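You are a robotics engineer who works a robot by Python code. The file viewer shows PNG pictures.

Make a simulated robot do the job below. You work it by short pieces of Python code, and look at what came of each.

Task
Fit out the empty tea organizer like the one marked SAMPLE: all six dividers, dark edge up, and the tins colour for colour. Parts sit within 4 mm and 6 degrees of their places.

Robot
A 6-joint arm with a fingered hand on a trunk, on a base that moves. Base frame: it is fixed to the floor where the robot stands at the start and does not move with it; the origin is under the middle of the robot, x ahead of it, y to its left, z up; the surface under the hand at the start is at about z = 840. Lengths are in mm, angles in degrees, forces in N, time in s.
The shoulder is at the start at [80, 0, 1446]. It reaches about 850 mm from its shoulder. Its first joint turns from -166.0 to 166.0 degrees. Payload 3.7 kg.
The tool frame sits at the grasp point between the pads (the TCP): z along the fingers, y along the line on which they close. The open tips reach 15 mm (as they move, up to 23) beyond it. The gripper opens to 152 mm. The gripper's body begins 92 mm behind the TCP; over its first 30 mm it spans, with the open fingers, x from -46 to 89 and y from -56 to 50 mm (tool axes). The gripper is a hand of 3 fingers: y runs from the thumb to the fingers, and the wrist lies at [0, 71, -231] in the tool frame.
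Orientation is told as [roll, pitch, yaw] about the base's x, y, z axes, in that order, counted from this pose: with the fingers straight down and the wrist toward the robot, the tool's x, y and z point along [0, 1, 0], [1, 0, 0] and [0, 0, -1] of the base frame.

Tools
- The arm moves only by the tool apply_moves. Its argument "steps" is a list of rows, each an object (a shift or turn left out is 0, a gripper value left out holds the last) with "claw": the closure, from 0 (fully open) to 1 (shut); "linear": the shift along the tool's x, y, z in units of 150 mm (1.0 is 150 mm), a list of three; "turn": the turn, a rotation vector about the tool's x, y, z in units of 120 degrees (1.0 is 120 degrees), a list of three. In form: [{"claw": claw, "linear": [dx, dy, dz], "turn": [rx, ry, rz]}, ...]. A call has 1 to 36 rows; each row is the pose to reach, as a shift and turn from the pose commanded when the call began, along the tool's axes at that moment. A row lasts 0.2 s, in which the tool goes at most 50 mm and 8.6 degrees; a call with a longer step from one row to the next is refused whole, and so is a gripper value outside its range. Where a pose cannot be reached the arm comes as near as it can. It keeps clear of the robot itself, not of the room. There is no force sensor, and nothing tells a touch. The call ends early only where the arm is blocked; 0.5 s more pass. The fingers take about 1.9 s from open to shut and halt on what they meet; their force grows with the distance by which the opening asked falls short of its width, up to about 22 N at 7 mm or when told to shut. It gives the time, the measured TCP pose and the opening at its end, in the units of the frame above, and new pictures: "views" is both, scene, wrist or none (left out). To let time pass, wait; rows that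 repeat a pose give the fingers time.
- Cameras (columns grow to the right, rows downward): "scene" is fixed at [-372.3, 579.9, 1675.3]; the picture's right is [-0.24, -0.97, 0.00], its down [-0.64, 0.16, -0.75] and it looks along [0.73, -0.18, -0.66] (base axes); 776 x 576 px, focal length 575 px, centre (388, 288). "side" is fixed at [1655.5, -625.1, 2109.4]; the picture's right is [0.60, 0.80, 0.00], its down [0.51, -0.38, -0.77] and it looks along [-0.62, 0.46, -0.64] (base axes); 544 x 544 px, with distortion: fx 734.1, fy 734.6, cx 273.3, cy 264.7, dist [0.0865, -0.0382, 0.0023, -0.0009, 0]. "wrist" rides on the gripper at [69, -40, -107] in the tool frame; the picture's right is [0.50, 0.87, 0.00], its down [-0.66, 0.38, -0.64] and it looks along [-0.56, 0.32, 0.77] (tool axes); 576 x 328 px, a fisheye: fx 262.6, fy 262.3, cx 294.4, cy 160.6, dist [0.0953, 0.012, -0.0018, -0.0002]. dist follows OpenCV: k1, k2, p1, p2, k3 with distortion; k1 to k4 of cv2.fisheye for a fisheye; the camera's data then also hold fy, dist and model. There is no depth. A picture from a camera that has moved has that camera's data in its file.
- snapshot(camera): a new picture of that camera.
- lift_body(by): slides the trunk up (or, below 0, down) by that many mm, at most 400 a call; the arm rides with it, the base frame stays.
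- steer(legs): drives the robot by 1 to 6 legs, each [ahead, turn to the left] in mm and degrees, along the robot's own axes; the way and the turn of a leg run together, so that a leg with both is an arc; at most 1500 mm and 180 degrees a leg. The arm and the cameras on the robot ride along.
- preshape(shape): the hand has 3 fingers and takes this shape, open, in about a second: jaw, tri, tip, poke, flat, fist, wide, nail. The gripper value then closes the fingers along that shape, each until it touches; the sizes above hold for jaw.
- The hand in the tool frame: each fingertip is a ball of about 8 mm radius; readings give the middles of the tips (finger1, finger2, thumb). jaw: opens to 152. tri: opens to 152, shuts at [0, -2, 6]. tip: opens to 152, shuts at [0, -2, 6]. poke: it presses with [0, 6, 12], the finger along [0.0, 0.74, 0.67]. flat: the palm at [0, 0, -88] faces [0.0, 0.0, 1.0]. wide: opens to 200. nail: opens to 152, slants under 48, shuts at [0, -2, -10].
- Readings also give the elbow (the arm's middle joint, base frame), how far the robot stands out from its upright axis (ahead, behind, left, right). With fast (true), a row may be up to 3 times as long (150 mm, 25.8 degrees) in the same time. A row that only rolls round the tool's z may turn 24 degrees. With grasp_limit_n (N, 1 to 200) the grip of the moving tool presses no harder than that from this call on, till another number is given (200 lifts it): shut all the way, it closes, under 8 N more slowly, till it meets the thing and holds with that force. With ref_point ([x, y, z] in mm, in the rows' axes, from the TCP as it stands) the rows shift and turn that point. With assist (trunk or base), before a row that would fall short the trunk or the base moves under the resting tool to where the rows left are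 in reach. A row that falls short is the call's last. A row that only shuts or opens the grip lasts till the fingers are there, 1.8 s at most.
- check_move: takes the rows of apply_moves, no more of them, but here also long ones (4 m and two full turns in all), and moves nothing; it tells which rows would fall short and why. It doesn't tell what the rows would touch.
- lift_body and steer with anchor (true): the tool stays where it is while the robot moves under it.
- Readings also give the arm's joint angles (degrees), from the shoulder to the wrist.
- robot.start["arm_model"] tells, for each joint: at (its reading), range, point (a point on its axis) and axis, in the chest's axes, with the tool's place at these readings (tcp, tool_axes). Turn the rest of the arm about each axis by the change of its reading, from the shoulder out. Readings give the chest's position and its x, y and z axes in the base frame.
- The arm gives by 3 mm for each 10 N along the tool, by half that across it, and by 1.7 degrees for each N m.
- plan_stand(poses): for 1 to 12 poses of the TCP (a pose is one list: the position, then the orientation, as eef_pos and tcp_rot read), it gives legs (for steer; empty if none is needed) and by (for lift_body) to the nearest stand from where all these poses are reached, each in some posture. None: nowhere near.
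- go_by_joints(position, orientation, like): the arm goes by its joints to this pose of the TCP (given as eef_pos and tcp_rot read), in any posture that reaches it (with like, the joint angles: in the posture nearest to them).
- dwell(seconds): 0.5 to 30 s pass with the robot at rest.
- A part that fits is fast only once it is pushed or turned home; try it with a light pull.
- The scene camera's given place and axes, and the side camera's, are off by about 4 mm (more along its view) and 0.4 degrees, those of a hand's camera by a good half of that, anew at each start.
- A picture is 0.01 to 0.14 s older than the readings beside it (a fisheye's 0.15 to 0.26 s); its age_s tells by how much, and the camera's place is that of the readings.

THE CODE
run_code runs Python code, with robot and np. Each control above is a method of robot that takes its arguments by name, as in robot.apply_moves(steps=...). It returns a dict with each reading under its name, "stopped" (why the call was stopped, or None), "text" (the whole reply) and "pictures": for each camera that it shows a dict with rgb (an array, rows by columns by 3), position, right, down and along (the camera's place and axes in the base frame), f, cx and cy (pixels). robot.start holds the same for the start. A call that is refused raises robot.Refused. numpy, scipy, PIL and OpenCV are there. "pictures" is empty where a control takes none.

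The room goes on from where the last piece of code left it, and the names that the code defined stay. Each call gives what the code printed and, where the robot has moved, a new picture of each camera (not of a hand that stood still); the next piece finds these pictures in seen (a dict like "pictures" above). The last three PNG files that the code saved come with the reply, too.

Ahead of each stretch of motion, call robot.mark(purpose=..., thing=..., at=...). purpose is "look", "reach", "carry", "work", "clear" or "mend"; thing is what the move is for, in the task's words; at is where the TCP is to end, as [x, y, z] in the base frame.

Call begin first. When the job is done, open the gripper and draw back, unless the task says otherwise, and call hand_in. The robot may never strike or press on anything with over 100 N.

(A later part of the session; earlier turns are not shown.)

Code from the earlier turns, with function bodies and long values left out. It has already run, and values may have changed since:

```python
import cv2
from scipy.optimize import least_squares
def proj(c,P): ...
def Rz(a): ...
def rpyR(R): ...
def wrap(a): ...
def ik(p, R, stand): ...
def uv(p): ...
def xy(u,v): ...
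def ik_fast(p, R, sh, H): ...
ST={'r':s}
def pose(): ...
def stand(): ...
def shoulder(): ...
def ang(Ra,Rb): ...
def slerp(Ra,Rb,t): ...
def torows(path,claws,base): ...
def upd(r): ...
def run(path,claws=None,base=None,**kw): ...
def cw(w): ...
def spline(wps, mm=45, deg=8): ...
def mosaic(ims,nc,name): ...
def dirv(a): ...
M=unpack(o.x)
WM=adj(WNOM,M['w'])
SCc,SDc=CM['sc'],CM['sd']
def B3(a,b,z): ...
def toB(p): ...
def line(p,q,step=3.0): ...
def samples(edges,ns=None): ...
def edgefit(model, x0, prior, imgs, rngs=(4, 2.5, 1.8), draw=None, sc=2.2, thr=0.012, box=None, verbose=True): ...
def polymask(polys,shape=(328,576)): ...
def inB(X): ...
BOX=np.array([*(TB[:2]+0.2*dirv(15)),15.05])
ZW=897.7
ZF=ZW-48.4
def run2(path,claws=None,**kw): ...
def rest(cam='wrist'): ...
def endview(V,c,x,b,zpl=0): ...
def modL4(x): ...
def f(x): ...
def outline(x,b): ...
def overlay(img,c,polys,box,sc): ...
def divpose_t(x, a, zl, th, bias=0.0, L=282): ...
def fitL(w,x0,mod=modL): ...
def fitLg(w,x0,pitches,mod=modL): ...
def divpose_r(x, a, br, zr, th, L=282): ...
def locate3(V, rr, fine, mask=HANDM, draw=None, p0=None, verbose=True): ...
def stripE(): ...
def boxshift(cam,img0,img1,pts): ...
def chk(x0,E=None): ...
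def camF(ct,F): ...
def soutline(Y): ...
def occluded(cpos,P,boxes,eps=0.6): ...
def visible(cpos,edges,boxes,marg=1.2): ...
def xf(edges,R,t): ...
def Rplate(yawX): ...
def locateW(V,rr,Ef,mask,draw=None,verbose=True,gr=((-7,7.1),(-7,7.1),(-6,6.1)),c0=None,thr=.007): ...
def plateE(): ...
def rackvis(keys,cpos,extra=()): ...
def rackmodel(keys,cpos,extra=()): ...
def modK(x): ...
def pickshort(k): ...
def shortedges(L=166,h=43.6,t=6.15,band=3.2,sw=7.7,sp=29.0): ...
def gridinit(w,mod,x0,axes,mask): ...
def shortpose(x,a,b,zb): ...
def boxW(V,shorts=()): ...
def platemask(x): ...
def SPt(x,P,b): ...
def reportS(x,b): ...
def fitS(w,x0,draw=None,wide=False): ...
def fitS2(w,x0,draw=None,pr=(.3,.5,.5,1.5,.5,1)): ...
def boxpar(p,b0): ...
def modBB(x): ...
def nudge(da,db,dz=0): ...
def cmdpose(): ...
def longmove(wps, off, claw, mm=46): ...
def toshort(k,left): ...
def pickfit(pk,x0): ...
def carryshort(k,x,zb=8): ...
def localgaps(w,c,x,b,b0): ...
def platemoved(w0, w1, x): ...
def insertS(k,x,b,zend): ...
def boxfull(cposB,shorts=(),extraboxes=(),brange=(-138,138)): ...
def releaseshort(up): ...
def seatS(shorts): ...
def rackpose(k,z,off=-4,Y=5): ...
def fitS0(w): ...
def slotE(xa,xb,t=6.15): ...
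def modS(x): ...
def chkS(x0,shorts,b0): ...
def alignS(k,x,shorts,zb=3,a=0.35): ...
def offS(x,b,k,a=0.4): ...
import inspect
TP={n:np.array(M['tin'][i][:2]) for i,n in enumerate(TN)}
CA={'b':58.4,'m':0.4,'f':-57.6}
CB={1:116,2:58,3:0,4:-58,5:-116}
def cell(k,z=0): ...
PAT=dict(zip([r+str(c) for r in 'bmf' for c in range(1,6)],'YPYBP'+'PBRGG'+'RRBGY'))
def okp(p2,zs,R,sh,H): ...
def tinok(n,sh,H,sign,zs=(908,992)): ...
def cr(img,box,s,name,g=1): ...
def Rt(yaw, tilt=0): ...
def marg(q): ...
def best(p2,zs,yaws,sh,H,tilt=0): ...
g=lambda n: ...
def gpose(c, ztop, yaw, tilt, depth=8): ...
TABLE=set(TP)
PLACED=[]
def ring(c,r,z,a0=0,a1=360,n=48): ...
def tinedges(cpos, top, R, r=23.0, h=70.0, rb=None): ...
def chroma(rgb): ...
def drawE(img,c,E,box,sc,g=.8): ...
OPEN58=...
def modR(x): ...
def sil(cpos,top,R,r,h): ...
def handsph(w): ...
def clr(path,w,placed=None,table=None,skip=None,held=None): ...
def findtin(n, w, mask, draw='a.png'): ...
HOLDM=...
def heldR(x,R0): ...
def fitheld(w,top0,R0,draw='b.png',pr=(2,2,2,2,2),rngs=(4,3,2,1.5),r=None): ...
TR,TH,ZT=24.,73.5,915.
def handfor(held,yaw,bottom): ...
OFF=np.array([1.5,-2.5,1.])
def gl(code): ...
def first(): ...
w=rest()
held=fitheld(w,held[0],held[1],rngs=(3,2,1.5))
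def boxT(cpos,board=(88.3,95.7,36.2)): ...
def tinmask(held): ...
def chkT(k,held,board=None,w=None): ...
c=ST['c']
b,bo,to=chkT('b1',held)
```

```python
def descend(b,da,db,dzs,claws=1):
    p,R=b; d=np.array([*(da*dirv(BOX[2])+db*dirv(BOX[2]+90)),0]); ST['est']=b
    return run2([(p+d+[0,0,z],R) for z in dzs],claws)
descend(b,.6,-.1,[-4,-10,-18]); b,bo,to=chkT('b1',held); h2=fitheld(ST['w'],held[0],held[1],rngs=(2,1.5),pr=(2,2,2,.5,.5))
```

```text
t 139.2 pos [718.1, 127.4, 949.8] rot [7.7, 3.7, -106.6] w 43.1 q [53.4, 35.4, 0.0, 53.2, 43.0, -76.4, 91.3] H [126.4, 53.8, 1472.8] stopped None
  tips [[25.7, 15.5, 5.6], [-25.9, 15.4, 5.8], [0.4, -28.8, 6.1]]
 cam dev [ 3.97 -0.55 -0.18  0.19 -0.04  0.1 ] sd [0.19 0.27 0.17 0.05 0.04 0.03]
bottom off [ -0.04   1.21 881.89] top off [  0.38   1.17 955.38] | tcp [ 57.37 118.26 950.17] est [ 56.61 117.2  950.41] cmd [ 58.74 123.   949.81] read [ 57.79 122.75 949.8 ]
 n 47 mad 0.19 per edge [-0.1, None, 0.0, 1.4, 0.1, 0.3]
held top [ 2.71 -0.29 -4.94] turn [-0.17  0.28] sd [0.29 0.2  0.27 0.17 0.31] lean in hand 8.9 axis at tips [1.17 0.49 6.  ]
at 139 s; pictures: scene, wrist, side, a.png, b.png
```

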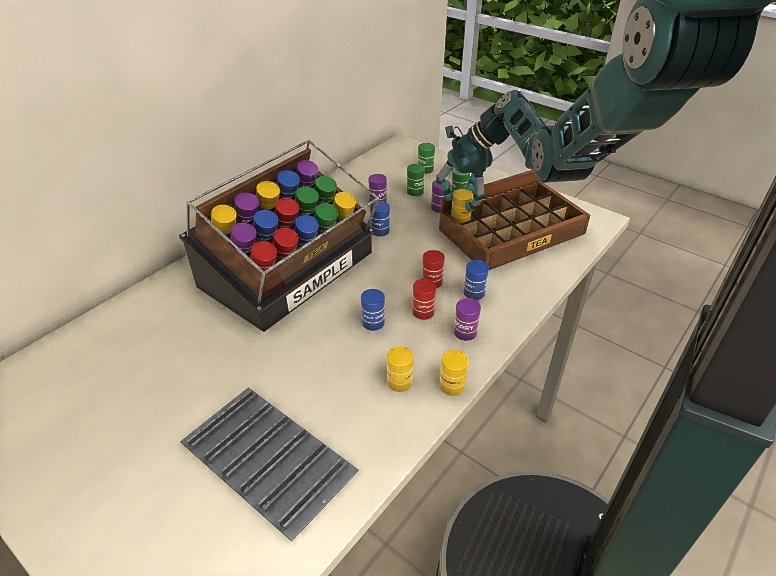

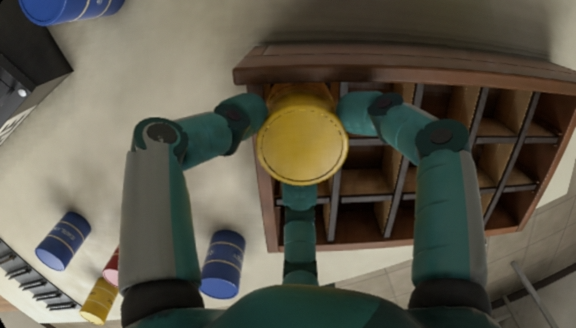

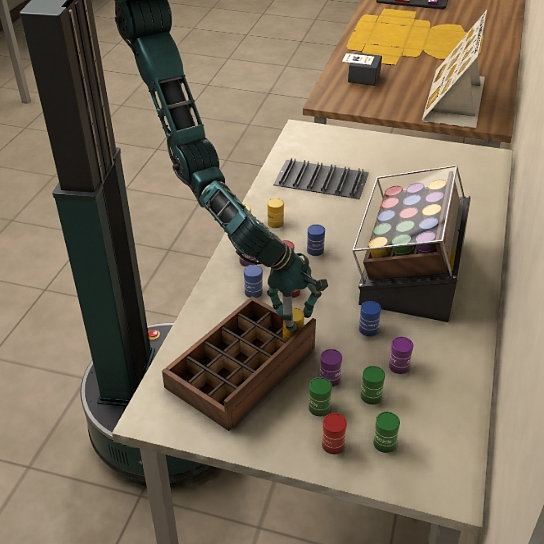

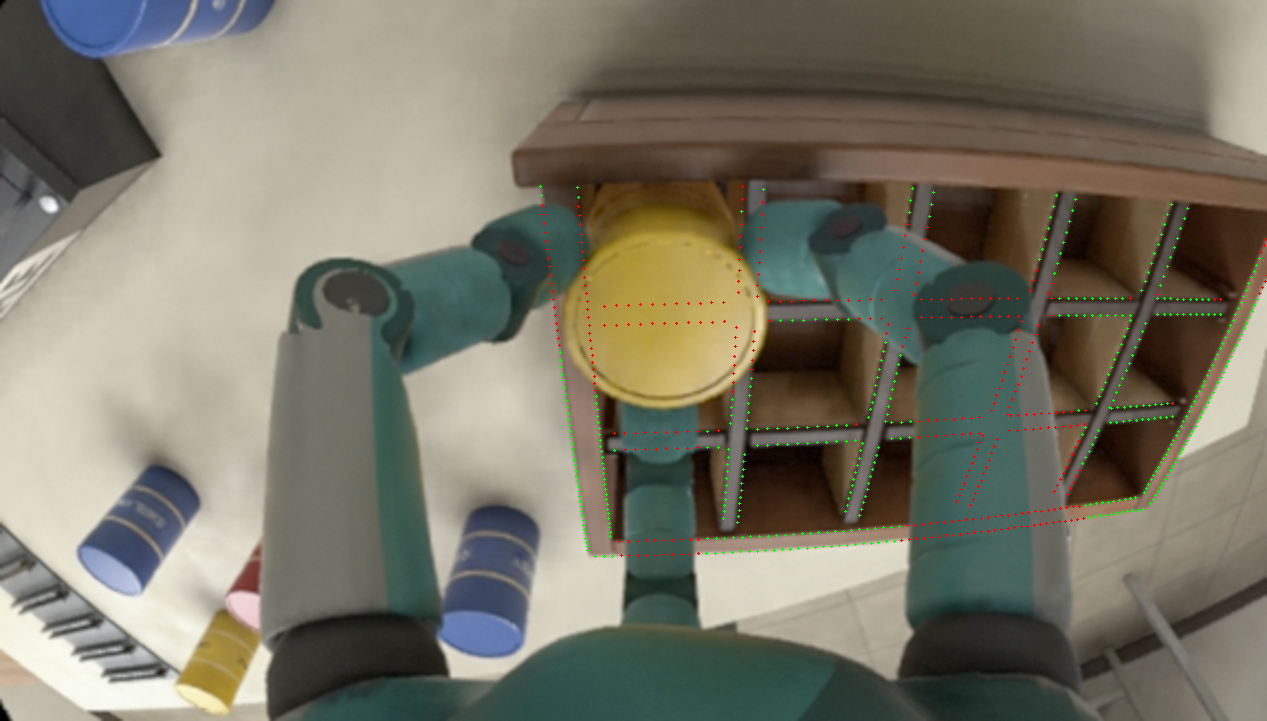

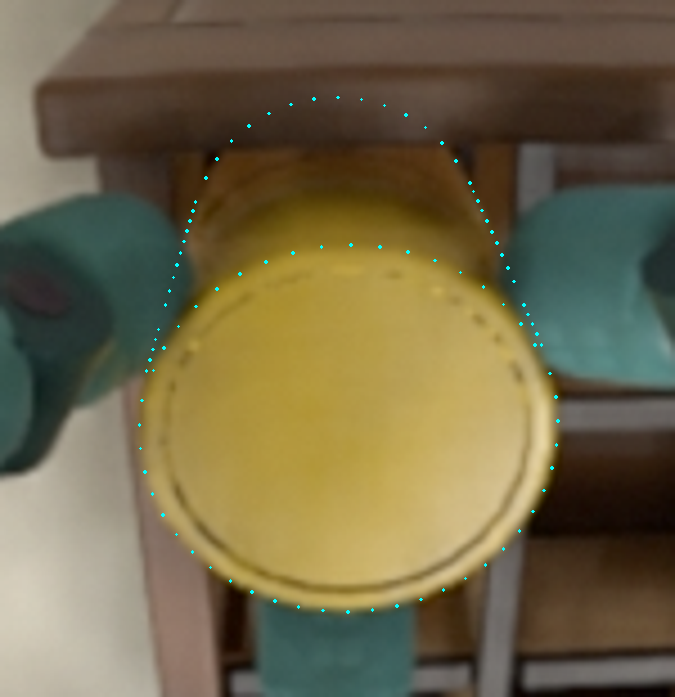

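```python
pf=(b[0]+np.array([*(-1.4*dirv(BOX[2])-.8*dirv(BOX[2]+90)),-30]),b[1]); print(clr([pf],44),clr([pf],51))
descend(b,-1.4,-.8,[-11,-22,-30]); b,bo,to=chkT('b1',held); h2=fitheld(ST['w'],held[0],held[1],rngs=(2,1.5),pr=(2,2,2,.5,.5))
```

```text
{'board': (1.4, 0, 6), 'box': (2.2, 0, 18)} {'board': (-0.2, 0, 6), 'box': (1.7, 0, 18)}
t 140.3 pos [716.2, 126.7, 921.5] rot [7.7, 3.8, -106.6] w 43.1 q [53.6, 37.5, 0.0, 41.9, 45.0, -69.8, 84.5] H [125.2, 52.7, 1475.9] stopped None
  tips [[25.7, 15.5, 5.6], [-25.9, 15.4, 5.8], [0.4, -28.8, 6.1]]
 cam dev [ 4.93 -1.53  0.38  0.33 -0.02  0.09] sd [0.16 0.19 0.13 0.04 0.04 0.03]
bottom off [ -1.5    0.14 851.42] top off [ -0.98   0.05 924.92] | tcp [ 56.   117.14 919.71] est [ 55.97 117.46 920.17] cmd [ 57.19 122.37 919.81] read [ 55.77 122.56 921.5 ]
 n 39 mad 0.19 per edge [-0.0, None, None, 1.1, 0.1, 0.4]
held top [ 2.2  -0.09 -4.78] turn [-0.01 -0.08] sd [0.31 0.21 0.3  0.35 0.37] lean in hand 8.6 axis at tips [0.75 0.63 6.  ]
at 140 s; pictures: scene, wrist, side, a.png, b.png
```

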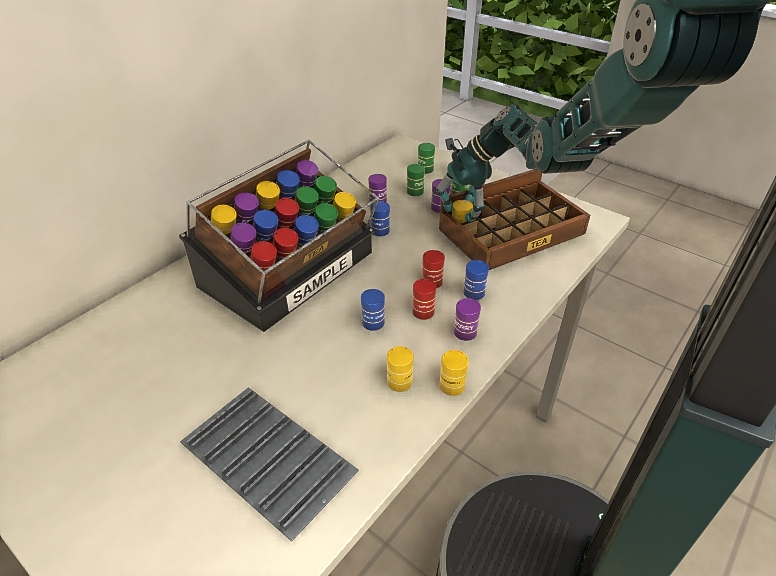

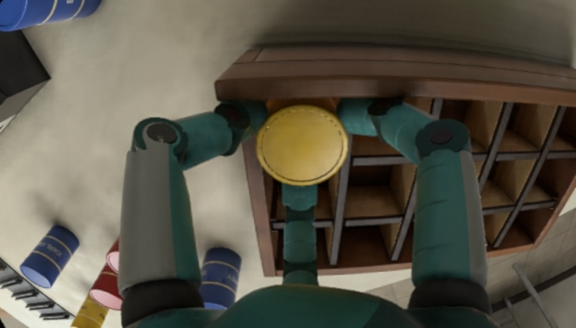

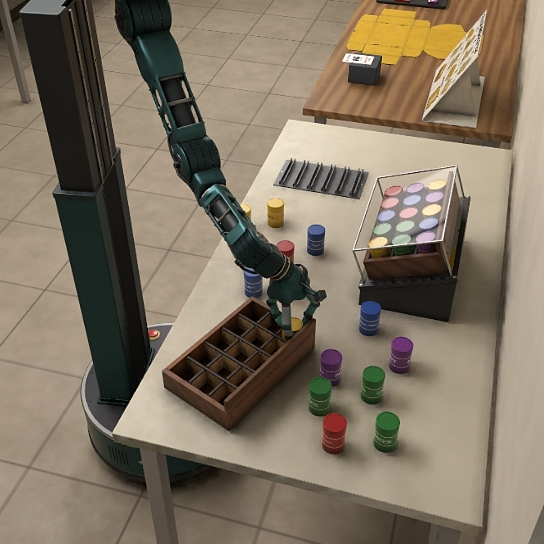

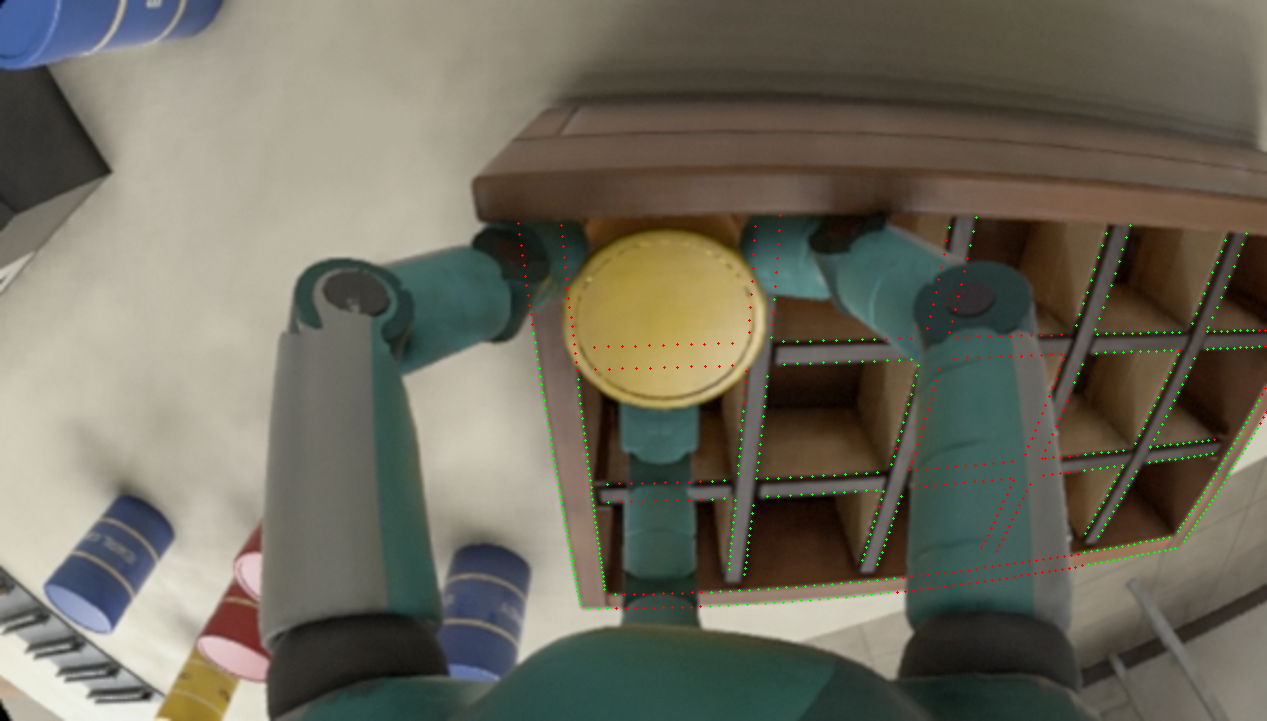

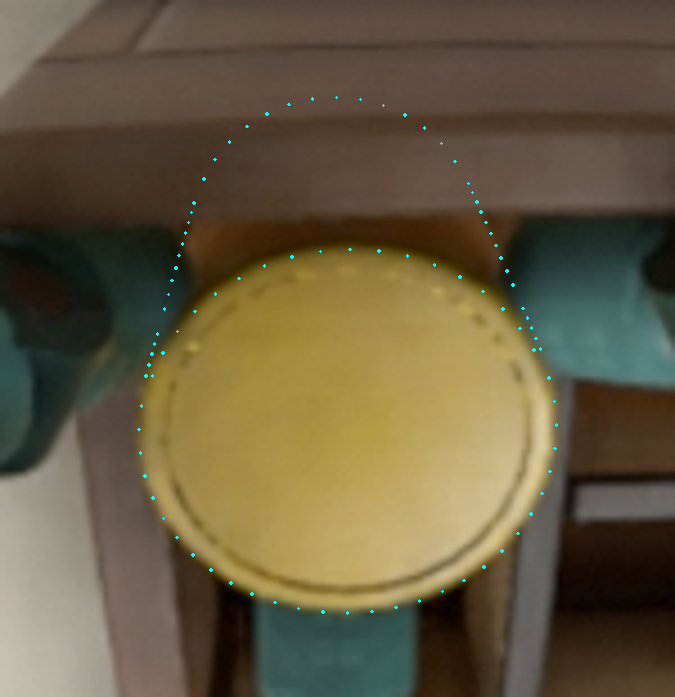

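```python
def letgo(b,zs=(7,18,36,62),wd=52,fw=(0,0,0,0)):
    p,R=b; ST['est']=b; a=np.array([*dirv(BOX[2]),0])
    return run2([(p,R)]+[(p+[0,0,z]-a*f,R) for z,f in zip(zs,fw)],cw(wd))
robot.mark(purpose='clear',thing='yellow tin',at=(b[0]+[0,0,62]).tolist())
letgo(b); PLACED.append('b1')
def simlegs(legs,s):
    x,y,h=s; out=[]
    for d,t in legs:
        for i in range(20):
            h+=t/40; x+=d/20*np.cos(np.radians(h)); y+=d/20*np.sin(np.radians(h)); h+=t/40; out.append((x,y,h))
    return out
s0=(126.2,54.5,46.8); goal=xy(-313,315)-80*dirv(12.5); print(ST['r']['robot x, y, heading'],goal)
o=least_squares(lambda z:np.array(simlegs([(0,z[0]),(z[1],0),(115,12.5-46.8-z[0])],s0)[-1][:2])-goal,[-85,165]); LEGS=[[0,round(o.x[0],1)],[round(o.x[1]),0],[115,round(12.5-46.8-o.x[0],1)]]; print(LEGS)
for x,y,h in simlegs(LEGS,s0)[4::5]:
    cs=[uv(np.array([x,y])+Rz(h)[:2,:2]@[a,b_])[1] for a in (-75,-268) for b_ in (118,-118)]
    print(np.round([x,y,h]),'column v',round(max(cs)),'leg',round(np.linalg.norm(uv(np.array([x,y]))-[-600,388])),ik(*ST['est'],(x,y,h,1475))[0])
```

```text
t 142.7 pos [717.2, 126.6, 980.3] rot [7.7, 3.8, -106.6] w 51.0 q [53.6, 34.5, 0.0, 61.1, 42.2, -81.6, 96.0] H [125.3, 52.8, 1475.9] stopped None
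  tips [[28.5, 17.0, 6.1], [-30.1, 16.2, 5.8], [0.1, -34.9, 6.0]]
[126.5, 58.4, 46.8] [362.34 -73.87]
[[0, np.float64(-85.7)], [164, 0], [115, np.float64(51.4)]]
[126.  54.  25.] column v 85 leg 621 [ 30.32  30.74  68.14  41.38 -83.04  99.81]
[126.  54.   4.] column v 136 leg 621 [  5.41  28.91  71.36  40.34 -81.84 103.35]
[126.  54. -17.] column v 187 leg 621 [-19.68  29.64  70.08  39.3  -79.11 105.81]
[126.  54. -39.] column v 230 leg 621 [-44.17  32.9   64.27  38.67 -75.22 106.58]
[158.  29. -39.] column v 240 leg 581 [-47.81  27.15  74.4   36.69 -76.49 112.27]
[190.   3. -39.] column v 250 leg 541 [-51.92  22.29  82.48  34.53 -76.78 117.54]
[222. -23. -39.] column v 259 leg 501 [-56.55  18.13  89.04  32.05 -76.34 122.72]
[254. -48. -39.] column v 269 leg 461 [-61.73  14.6   94.34  29.15 -75.36 128.02]
[278. -64. -26.] column v 254 leg 432 [-51.08   9.55 101.45  27.68 -76.19 130.91]
[305. -74. -13.] column v 241 leg 404 [-39.59   4.23 108.36  26.74 -77.01 132.8 ]
[334. -77.  -0.] column v 231 leg 377 [-26.89  -1.27 114.8   26.56 -77.8  133.36]
[362. -74.  13.] column v 224 leg 352 [-12.48  -6.74 120.51  27.43 -78.66 132.18]
at 143 s; pictures: scene, wrist, side
```

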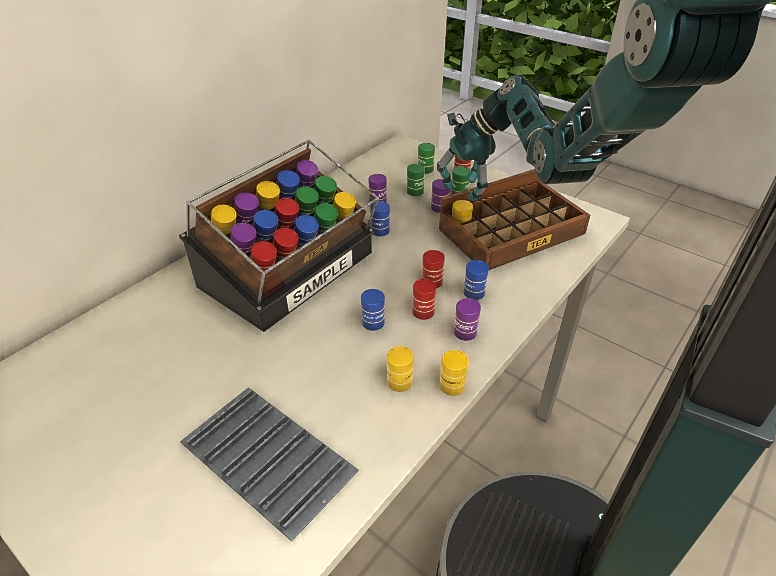

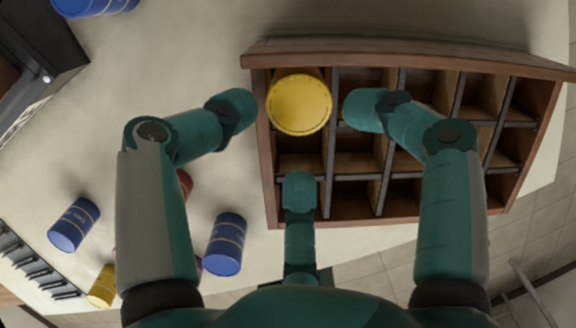

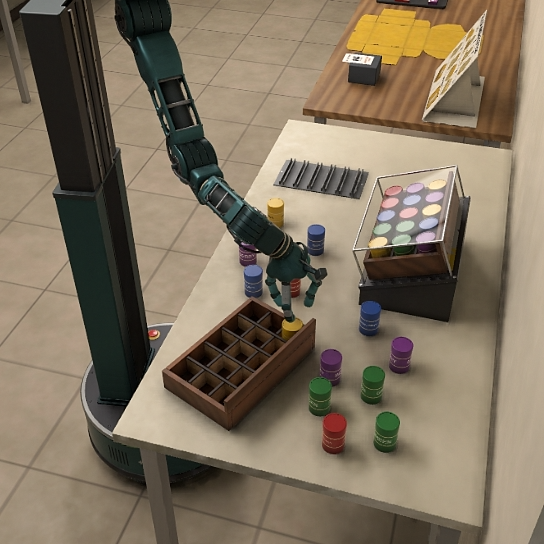

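```python
robot.mark(purpose='reach',thing='purple tin',at=[*map(float,TP['P1']),913.])
r=upd(robot.steer(legs=[[float(a),float(t)] for a,t in LEGS],anchor=True)); print(r['text']); print(uv(shoulder()),stand())
```

```text
t 166.3 pos [713.6, 129.1, 979.5] rot [7.5, 3.7, -106.5] w 51.7 q [-12.3, -7.3, 0.0, 120.7, 26.8, -77.9, 132.8] H [362.1, -71.4, 1476.4] stopped None
  tips [[29.7, 17.0, 6.1], [-30.1, 16.2, 5.8], [0.1, -34.9, 6.0]]
clock: 166.3
eef_pos: [713.6, 129.1, 979.5]
tcp_rot: [7.5, 3.7, -106.5]
gripper_width: 51.7
shape: jaw
fingertips: [[29.7, 17.0, 6.1], [-30.1, 16.2, 5.8], [0.1, -34.9, 6.0]]
joint angles: [-12.3, -7.3, 0.0, 120.7, 26.8, -77.9, 132.8]
elbow: [428.6, -54.7, 1131.9]
trunk travel left (down, up): [-836.0, 4.0]
robot x, y, heading: [363.5, -71.9, 13.9]
stands out: [480.0, 268.0, 304.0, 304.0]
chest position: [362.1, -71.4, 1476.4]
chest axes: [[0.9715, 0.2371, 0.0], [-0.2371, 0.9715, 0.0], [0.0, 0.0, 1.0]]
[-309.34  317.01] (362.1, -71.4, np.float64(13.715242604757394), 1476.4)
at 166 s; pictures: scene, wrist, side
```

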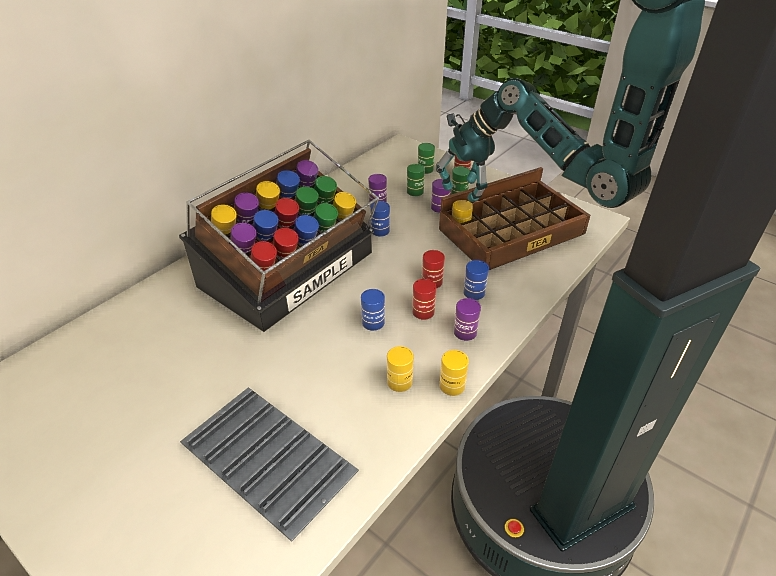

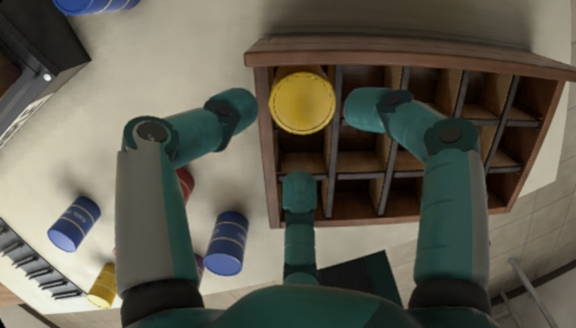

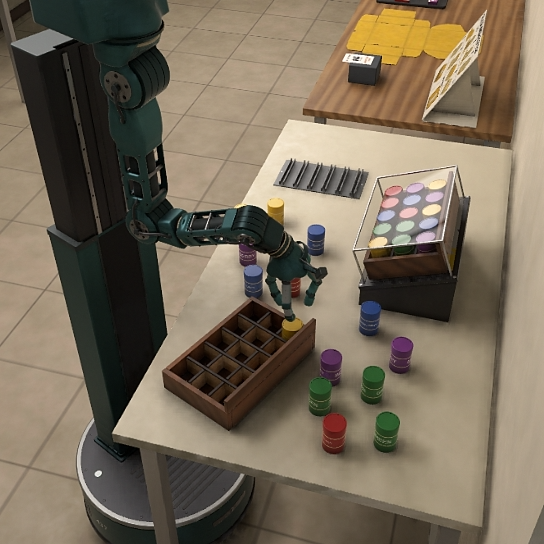

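```python
def chkpath(path,base=None):
    base=base or cmdpose(); t=robot.check_move(steps=torows(path,[None]*len(path),base))['text']; return t.split('\n')[0]
w=rest(); c,b=locateW(w,ST['r'],boxT(w['position'],(87.7,0,36.2)),OPEN58,draw='a.png',verbose=False,thr=.006); cp_=cmdpose(); print('vision-cmd',b[0]-cp_[0],rpyR(b[1]),rpyR(cp_[1]))
x,s=edgefit(lambda x:[(c,tinedges(c['position'],x,np.eye(3),TR,TH)[:1])],cell('b1',923),[3,3,3],[(chroma(w['rgb']),None)],rngs=(3,2,1.5),thr=.003); print('b1 top',toB(x),s)
sh=shoulder(); base=cmdpose()
for k in PAT:
    y,t=(-107,9) if k[0]=='b' else (-120,0)
    ps=[(cell(k,z),Rt(y,t)) for z in (1000,920)]
    print(k,ik_fast(*ps[0],sh,1476)[:6],chkpath(ps,base)[:150])
```

```text
cam dev [ 5.78 -0.53 -1.25  0.16 -0.01  0.13] sd [0.18 0.19 0.16 0.04 0.04 0.03]
vision-cmd [ 2.21 -4.79 -0.01] [   7.3     3.6  -106.38] [   7.53    3.66 -106.51]
 n 30 mad 0.11 per edge [0.0]
b1 top [ 57.46 116.1  925.66] [0.4  0.16 0.78]
b1 [ 23.48  -6.35 123.75  28.22 -81.58 132.59] every row is in reach
b2 [  9.87  -6.64 124.04  35.45 -87.96 122.29] every row is in reach
b3 [ -3.19  -4.68 122.07  41.23 -95.16 113.19] every row is in reach
b4 [ -14.58   -0.82  117.92   45.32 -101.9   105.54] every row is in reach
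b5 [ -23.9     4.45  111.68   47.83 -107.29   98.91] every row is in reach
m1 [ 27.21 -11.41 130.38  20.48 -84.17 151.56] every row is in reach
m2 [ 11.42 -12.19 131.05  28.81 -89.85 138.95] every row is in reach
m3 [ -3.86 -10.21 129.33  35.56 -97.2  127.76] every row is in reach
m4 [ -16.83   -5.98  125.33   40.24 -104.35  118.83] every row is in reach
m5 [ -26.99   -0.25  119.21   43.07 -109.97  111.63] every row is in reach
f1 [ 31.72 -21.67 138.02  17.99 -80.37 154.49] would fall short: row 2 (row 2: the arm would meet the robot's body; short by 76.0 mm and 0.0 degrees; the last pose is in reach with the trunk moved 
f2 [ 10.06 -22.85 138.74  29.49 -87.84 136.44] would fall short: row 2 (row 2: the arm would meet the robot's body; short by 80.0 mm and 0.0 degrees; the last pose is in reach with the trunk moved 
f3 [-10.34 -19.92 136.88  37.78 -98.9  121.84] would fall short: row 2 (row 2: the arm would meet the robot's body; short by 46.0 mm and 0.0 degrees; the last pose is in reach with the trunk moved 
f4 [ -25.72  -14.07  132.6    42.64 -108.89  112.18] every row is in reach
f5 [ -36.31   -6.83  126.16   45.25 -115.9   105.57] every row is in reach
at 166 s; pictures: scene, wrist, side, a.png
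```

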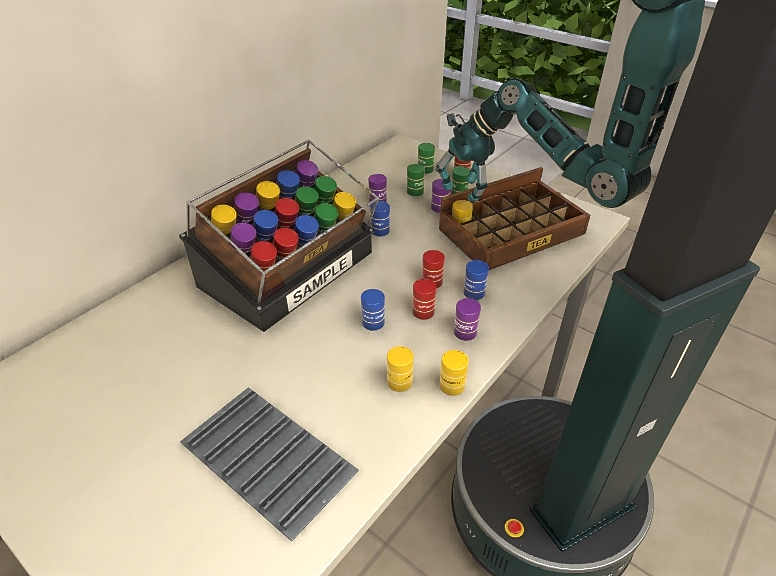

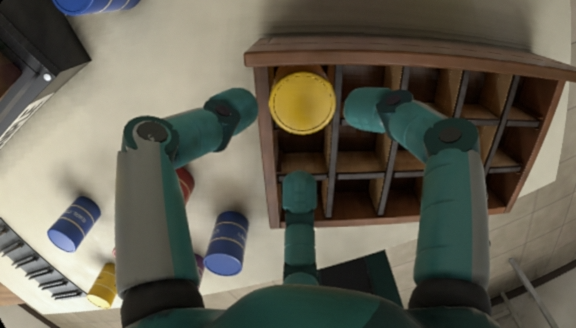

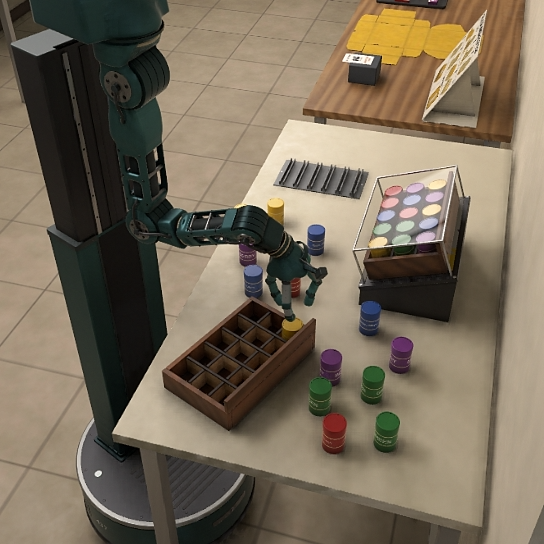

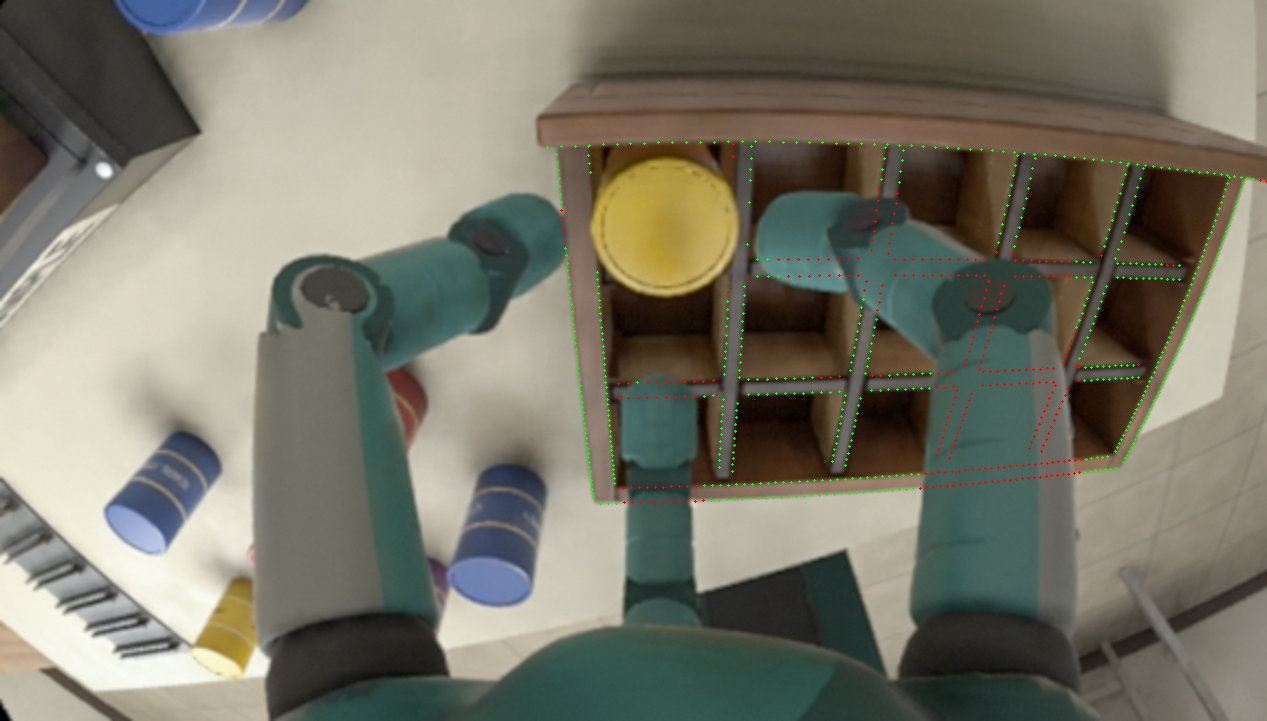

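```python
sc=rest('scene'); sd=rest('side'); chs,chd=chroma(sc['rgb']),chroma(sd['rgb'])
def topfit(p0,r=23):
    def mod(x): return [(cc,tinedges(cc['position'],x[:3],np.eye(3),r,TH)[:2]) for cc in (SCc,SDc)]
    return edgefit(mod,p0,[3,3,3],[(sc['rgb'],None),(sd['rgb'],None)],rngs=(2,1.5,1.2),thr=.004,verbose=False)
print('b1',toB(topfit(cell('b1',923))[0]))
for n in ('B3','P2','G3','R3','G1'): print(n,topfit([*TP[n],914])[0])
mosaic([cr(sc['rgb'],(430,170,510,240),8,'a.png'),cr(sd['rgb'],(250,290,330,360),8,'a.png')],2,'a.png')
for k in ('f1','f2','f3','f4','f5'):
    for y in (-135,-120,-105,-97,-90,-80):
        ps=[(cell(k,z),Rt(y,0)) for z in (980,920)]; q=[ik_fast(*p,sh,1476) for p in ps]
        print(k,y,'q2 %.0f J5 %.0f J6 %.0f'%(q[1][1],q[0][4],q[0][5]),chkpath(ps,base)[:90])
```

```text
b1 [ 57.59 118.42 923.95]
B3 [778.77 312.79 914.08]
P2 [908.78 288.59 913.06]
G3 [1043.88  114.77  913.32]
R3 [982.59  27.06 913.04]
G1 [934.99 177.49 912.89]
f1 -135 q2 -25 J5 -71 J6 173 would fall short: row 1, 2 (row 1: the arm would meet the robot's body; short by 14.0 mm a
f1 -120 q2 -24 J5 -76 J6 153 would fall short: row 1, 2 (row 1: the arm would meet the robot's body; short by 6.0 mm an
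f1 -105 q2 -22 J5 -84 J6 136 would fall short: row 2 (row 2: the arm would meet the robot's body; short by 26.0 mm and 
f1 -97 q2 -21 J5 -89 J6 128 every row is in reach
f1 -90 q2 -19 J5 -94 J6 122 every row is in reach
f1 -80 q2 -17 J5 -100 J6 114 every row is in reach
f2 -135 q2 -27 J5 -75 J6 151 would fall short: row 1, 2 (row 1: the arm would meet the robot's body; short by 27.0 mm a
f2 -120 q2 -25 J5 -84 J6 134 would fall short: row 1, 2 (row 1: the arm would meet the robot's body; short by 9.0 mm an
f2 -105 q2 -22 J5 -94 J6 120 would fall short: row 2 (row 2: the arm would meet the robot's body; short by 24.0 mm and 
f2 -97 q2 -21 J5 -99 J6 114 every row is in reach
f2 -90 q2 -19 J5 -104 J6 109 every row is in reach
f2 -80 q2 -17 J5 -111 J6 102 every row is in reach
f3 -135 q2 -25 J5 -84 J6 132 would fall short: row 1, 2 (row 1: the arm would meet the robot's body; short by 31.0 mm a
f3 -120 q2 -22 J5 -95 J6 119 would fall short: row 2 (row 2: the arm would meet the robot's body; short by 44.0 mm and 
f3 -105 q2 -19 J5 -105 J6 108 every row is in reach
f3 -97 q2 -18 J5 -111 J6 102 every row is in reach
f3 -90 q2 -16 J5 -115 J6 98 every row is in reach
f3 -80 q2 -14 J5 -121 J6 91 would fall short: row 1 (row 1: joint 5 at its end (1 is at the shoulder); short by 20.0 m
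f4 -135 q2 -20 J5 -95 J6 120 every row is in reach
f4 -120 q2 -17 J5 -105 J6 109 every row is in reach
f4 -105 q2 -14 J5 -115 J6 99 every row is in reach
f4 -97 q2 -12 J5 -120 J6 94 would fall short: row 1 (row 1: joint 5 at its end (1 is at the shoulder); short by 19.0 m
f4 -90 q2 -11 J5 -124 J6 89 would fall short: row 1, 2 (row 1: joint 5 at its end (1 is at the shoulder); short by 36.
f4 -80 q2 -9 J5 -129 J6 82 would fall short: row 1, 2 (row 1: joint 5 at its end (1 is at the shoulder); short by 57.
f5 -135 q2 -13 J5 -103 J6 112 every row is in reach
f5 -120 q2 -10 J5 -113 J6 102 every row is in reach
f5 -105 q2 -7 J5 -122 J6 92 would fall short: row 1, 2 (row 1: joint 5 at its end (1 is at the shoulder); short by 38.
f5 -97 q2 -5 J5 -126 J6 86 would fall short: row 1, 2 (row 1: joint 5 at its end (1 is at the shoulder); short by 60.
f5 -90 q2 -4 J5 -130 J6 81 would fall short: row 1, 2 (row 1: joint 5 at its end (1 is at the shoulder); short by 76.
f5 -80 q2 -2 J5 -135 J6 73 would fall short: row 1, 2 (row 1: joint 5 at its end (1 is at the shoulder); short by 97.
at 166 s; pictures: scene, wrist, side, a.png
```

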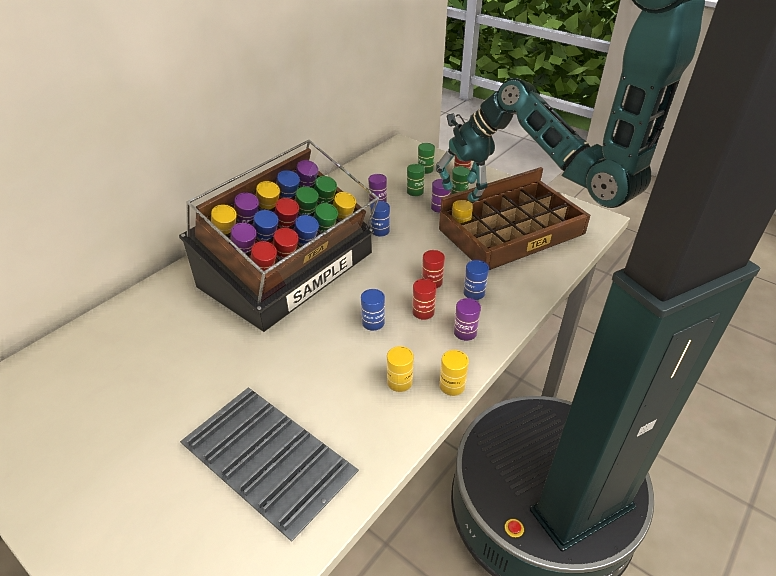

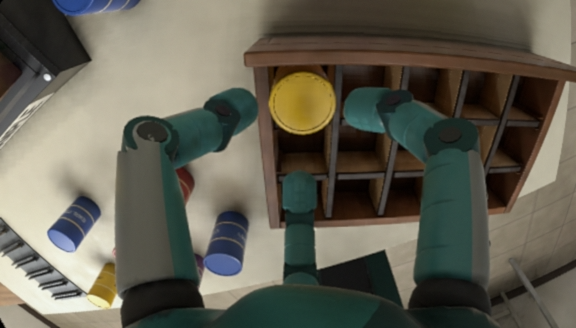

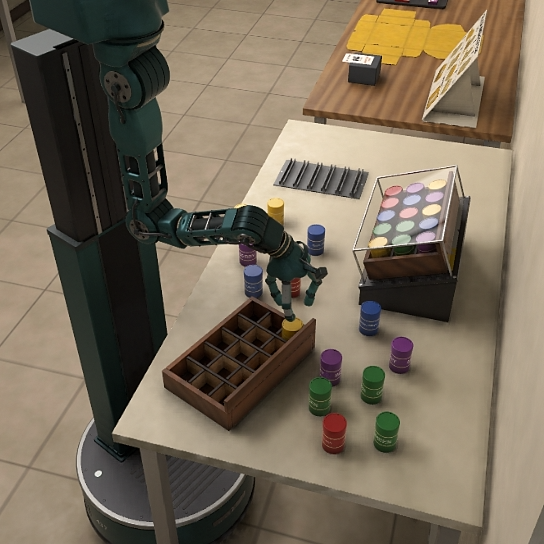

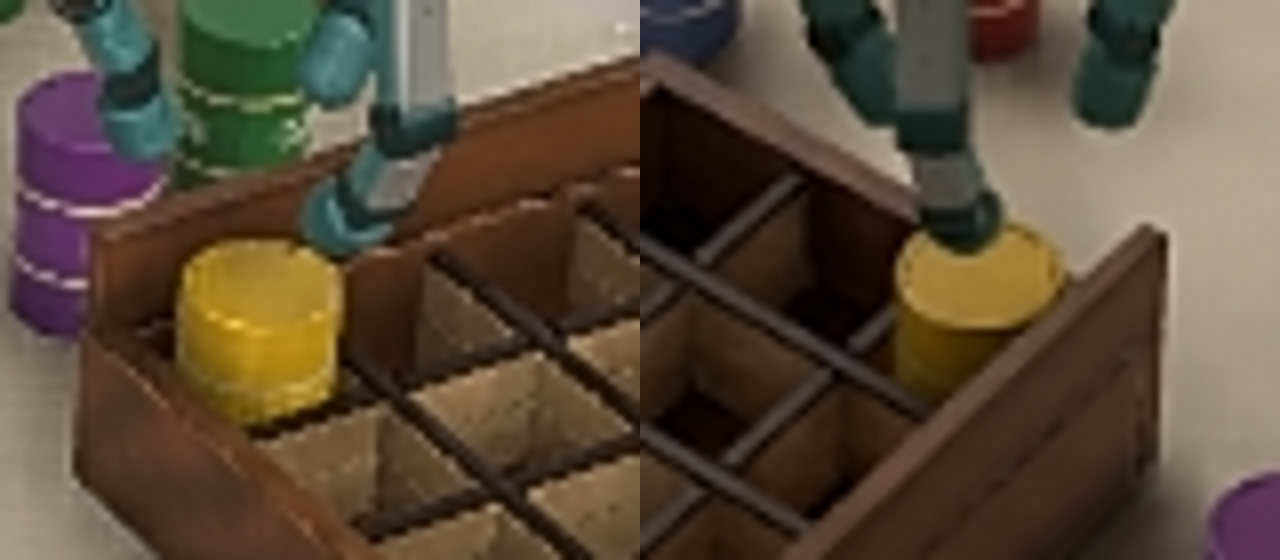

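```python
TR,TH,ZT,ZF=24.1,73.3,914.,850.3
OFF=np.array([2.2,-4.8,0.])
CYAW={**{'b%d'%i:-107 for i in range(1,6)},**{'m%d'%i:-120 for i in range(1,6)},'f1':-93,'f2':-93,'f3':-104,'f4':-120,'f5':-128}
def qmarg(p,R,H=None):
    q=ik_fast(p,R,shoulder(),H or stand()[3])
    if q is None: return -99
    j1=abs(wrap(q[0]-stand()[2]))
    return min(q[4]+115,172-abs(q[5]),q[2]-18,147-q[2],(q[1]+21)*2 if j1<50 else 30,125-j1)
def arch(A,B,zc,Ra,Rb,va=0,vb=0,via=None,vmax=46,v0=11,acc=.55):
    # A,B: hand poses; straight up by va, a quarter ellipse of width Ra to height zc, and likewise down
    (pa,Qa),(pb,Qb)=A,B; s=np.linspace(0,1,400)[:,None]
    m=(pa[:2]+pb[:2])/2 if via is None else 2*np.array(via)-(pa[:2]+pb[:2])/2
    C=(1-s)**2*pa[:2]+2*s*(1-s)*m+s**2*pb[:2]; d=np.r_[0,np.cumsum(np.linalg.norm(np.diff(C,axis=0),axis=1))]; L=d[-1]
    if Ra+Rb>L: f=L/(Ra+Rb); Ra*=f; Rb*=f
    t=np.linspace(0,np.pi/2,40); za=min(pa[2]+va,zc); zb=min(pb[2]+vb,zc)
    D=np.r_[np.zeros(10),Ra*(1-np.cos(t)),np.linspace(Ra,L-Rb,60),L-Rb*(1-np.cos(t[::-1])),np.full(10,L)]
    Z=np.r_[np.linspace(pa[2],za,10),za+(zc-za)*np.sin(t),np.full(60,zc),zb+(zc-zb)*np.sin(t[::-1]),np.linspace(zb,pb[2],10)]
    P=np.stack([np.interp(D,d,C[:,0]),np.interp(D,d,C[:,1]),Z],1); S=np.r_[0,np.cumsum(np.linalg.norm(np.diff(P,axis=0),axis=1))]
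    an=ang(Qa,Qb); v=np.minimum(vmax,v0+acc*np.minimum(S,S[-1]-S))
    T=np.r_[0,np.cumsum(np.maximum(np.diff(S)/((v[1:]+v[:-1])/2),np.diff(D)/L*an/8.0)+1e-9)]; n=int(np.ceil(T[-1]))
    f=lambda tt:(np.array([np.interp(tt,T,P[:,i]) for i in range(3)]),slerp(Qa,Qb,float(np.clip(np.interp(tt,T,D)/L,0,1))))
    return [f(tt) for tt in np.linspace(0,T[-1],n+1)[1:]],[f(tt) for tt in np.linspace(0,T[-1],3*n+1)[1:]]
def yawscan(n,tilt,H=None,table=None):
    az=np.degrees(np.arctan2(*(TP[n]-shoulder())[::-1])); out=[]
    for ps in range(-170,-85,10):
        y=round(az+ps); G=gpose(TP[n],ZT,y,tilt,8); ps_=[G,(G[0]+[0,0,35],G[1]),(G[0]+[0,0,80],G[1])]
        c=clr(ps_,61,skip=n,table=table); k=min(c,key=lambda k:c[k][0]) if c else ''
        out.append('%d:%d/%s%s'%(y,min(qmarg(*p,H) for p in ps_),k,round(c[k][0]) if c else '-'))
    print(n,tilt,'az %d'%az,'  '.join(out))
for n in sorted(TABLE):
    for t in (0,9): yawscan(n,t,1390 if n=='G3' else None)
```

```text
B1 0 az 86 -83:3/-  -73:14/-  -63:25/-  -53:30/-  -43:29/-  -33:24/-  -23:19/-  -13:14/-  -3:9/-
B1 9 az 86 -83:2/-  -73:15/-  -63:27/-  -53:30/-  -43:30/R120  -33:29/R116  -23:23/R116  -13:17/R119  -3:11/-
B2 0 az 74 -96:5/-  -86:11/-  -76:-1/-  -66:1/-  -56:5/-  -46:9/-  -36:6/-  -26:0/R215  -16:-6/R211
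B2 9 az 74 -96:-4/-  -86:9/-  -76:10/-  -66:-10/-  -56:-6/-  -46:-2/-  -36:3/-  -26:4/R220  -16:-3/R215
B3 0 az 47 -123:3/-  -113:15/-  -103:26/-  -93:37/-  -83:33/case19  -73:29/case14  -63:24/case12  -53:19/case11  -43:9/case12
B3 9 az 47 -123:2/case17  -113:15/case20  -103:27/-  -93:39/-  -83:39/case19  -73:33/case16  -63:27/case14  -53:22/case15  -43:16/case17
G1 0 az 24 -145:4/-  -135:17/-  -125:23/-  -115:18/P319  -105:8/P315  -95:-99/P314  -85:-99/P316  -75:-99/-  -65:-99/-
G1 9 az 24 -145:2/-  -135:16/-  -125:29/-  -115:35/P315  -105:31/P310  -95:25/P38  -85:15/P311  -75:-99/P317  -65:-99/-
G2 0 az 14 -155:4/P38  -145:15/P315  -135:26/-  -125:34/-  -115:30/-  -105:25/R319  -95:20/R314  -85:15/R312  -75:10/R313
G2 9 az 14 -155:2/P34  -145:15/P313  -135:27/-  -125:39/-  -115:36/-  -105:30/-  -95:24/R318  -85:18/R315  -75:12/P314
G3 0 az 15 -154:-99/-  -144:-99/-  -134:-99/-  -124:-99/-  -114:-99/-  -104:-99/-  -94:-99/-  -84:-99/-  -74:-99/-
G3 9 az 15 -154:3/-  -144:16/-  -134:21/-  -124:17/-  -114:7/-  -104:-99/-  -94:-99/-  -84:-99/-  -74:-99/R315
P1 0 az 99 -70:4/-  -60:15/-  -50:20/-  -40:21/-  -30:19/R116  -20:13/R114  -10:7/R116  0:1/-  10:-3/-
P1 9 az 99 -70:0/-  -60:14/-  -50:16/-  -40:17/-  -30:19/R120  -20:20/R117  -10:13/R118  0:6/-  10:0/-
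P2 0 az 36 -134:-99/-  -124:-99/-  -114:-99/-  -104:-99/-  -94:-99/-  -84:-99/-  -74:-99/-  -64:-99/-  -54:-99/-
P2 9 az 36 -134:2/-  -124:17/-  -114:19/-  -104:15/-  -94:4/-  -84:-99/-  -74:-99/-  -64:-99/-  -54:-99/-
P3 0 az 25 -145:3/G214  -135:14/G27  -125:24/G23  -115:32/G21  -105:28/G23  -95:23/G28  -85:18/G215  -75:13/-  -65:7/-
P3 9 az 25 -145:1/G219  -135:14/G212  -125:26/G27  -115:38/G26  -105:34/board6  -95:29/board7  -85:23/board10  -75:16/board15  -65:10/-
R1 0 az 85 -85:3/R213  -75:14/P115  -65:24/P118  -55:27/-  -45:21/-  -35:16/-  -25:10/-  -15:5/-  -5:0/-
R1 9 az 85 -85:0/P110  -75:14/P110  -65:26/P114  -55:27/-  -45:28/-  -35:23/-  -25:16/-  -15:10/-  -5:3/-
R2 0 az 68 -102:3/-  -92:14/B219  -82:24/B213  -72:26/B210  -62:21/B29  -52:15/B212  -42:9/B218  -32:3/R120  -22:-1/-
R2 9 az 68 -102:0/-  -92:14/B216  -82:21/B29  -72:20/B24  -62:23/B24  -52:22/B28  -42:15/B214  -32:8/-  -22:2/-
R3 0 az 8 -162:4/G218  -152:17/G213  -142:21/G212  -132:15/G214  -122:3/G218  -112:-99/-  -102:-99/-  -92:-99/-  -82:-99/-
R3 9 az 8 -162:2/G213  -152:16/G28  -142:29/G26  -132:33/G29  -122:29/G214  -112:23/-  -102:12/-  -92:-99/-  -82:-99/-
Y1 0 az 116 -54:3/-  -44:13/-  -34:24/-  -24:29/-  -14:24/Y219  -4:19/Y213  6:13/Y210  16:8/Y210  26:2/Y213
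Y1 9 az 116 -54:1/-  -44:14/-  -34:25/-  -24:28/-  -14:30/-  -4:25/Y217  6:19/Y214  16:12/Y213  26:6/Y215
Y2 0 az 107 -62:4/Y112  -52:15/Y110  -42:26/Y110  -32:30/Y114  -22:30/-  -12:25/-  -2:20/-  8:15/-  18:10/-
Y2 9 az 107 -62:2/Y17  -52:15/Y14  -42:27/Y15  -32:30/Y110  -22:30/Y118  -12:30/-  -2:24/-  8:18/-  18:12/-
at 166 s; pictures: none, as the robot has not moved
```

```python
COL={'Y':'yellow tin','P':'purple tin','B':'blue tin','R':'red tin','G':'green tin'}
def safe(path):
    m=[qmarg(*p) for p in path]; t=chkpath([(p-OFF,R) for p,R in path]); print('rows',len(path),'joint margin %.0f at %d'%(min(m),int(np.argmin(m))),t[:200])
    return min(m)>-3 and t.startswith('every row')
def go(path,claws,**kw):
    base=cmdpose(); r=run([(p-OFF,R) for p,R in path],claws,base=base,**kw); ST['est']=path[-1]; return r
def here(): 
    p,R=cmdpose(); return p+OFF,R
def fetch(n,yaw,tilt,zc=975,Ra=60,Rb=70,va=0,via=None,dry=False,up=32):
    A=here(); G=gpose(TP[n],ZT,yaw,tilt,8); B=(G[0]+[0,0,up],G[1])
    path,dense=arch(A,B,max(zc,A[0][2]),Ra,Rb,va,0,via,v0=14)
    c=clr([p for p in dense if np.linalg.norm(p[0]-A[0])>va+5],61); print(c)
    if not safe(path) or min([v[0] for v in c.values()]+[99])<3 or dry: return None
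    robot.mark(purpose='reach',thing=COL[n[0]],at=G[0].tolist())
    go(path,cw(61)); w=rest(); t,b=findtin(n,w,OPEN58); ST['pick']=(n,t,b,tilt); return True
ok=fetch('P1',-45,9,zc=980,Rb=110)
```

```text
{'P1': (12.7, 28, 18)}
rows 10 joint margin 1 at 4 every row is in reach
t 168.8 pos [387.8, 233.0, 944.0] rot [7.9, 4.1, -44.6] w 60.3 q [-79.7, -16.2, 0.0, 119.8, 25.0, -66.1, 133.0] H [362.1, -71.3, 1476.4] stopped None
  tips [[34.8, 18.9, 6.0], [-33.9, 18.9, 6.7], [-0.5, -39.2, 5.8]]
 n 67 mad 0.16 per edge [-0.0, -0.3, -1.1, 0.3, 0.2, -0.2]
tin [389.49 230.82 911.8 ] sd [0.07 0.16 0.31] vs map [-1.66  2.97 -2.2 ] from tcp [  2.06  -1.81 -31.38]
at 169 s; pictures: scene, wrist, side, a.png
```

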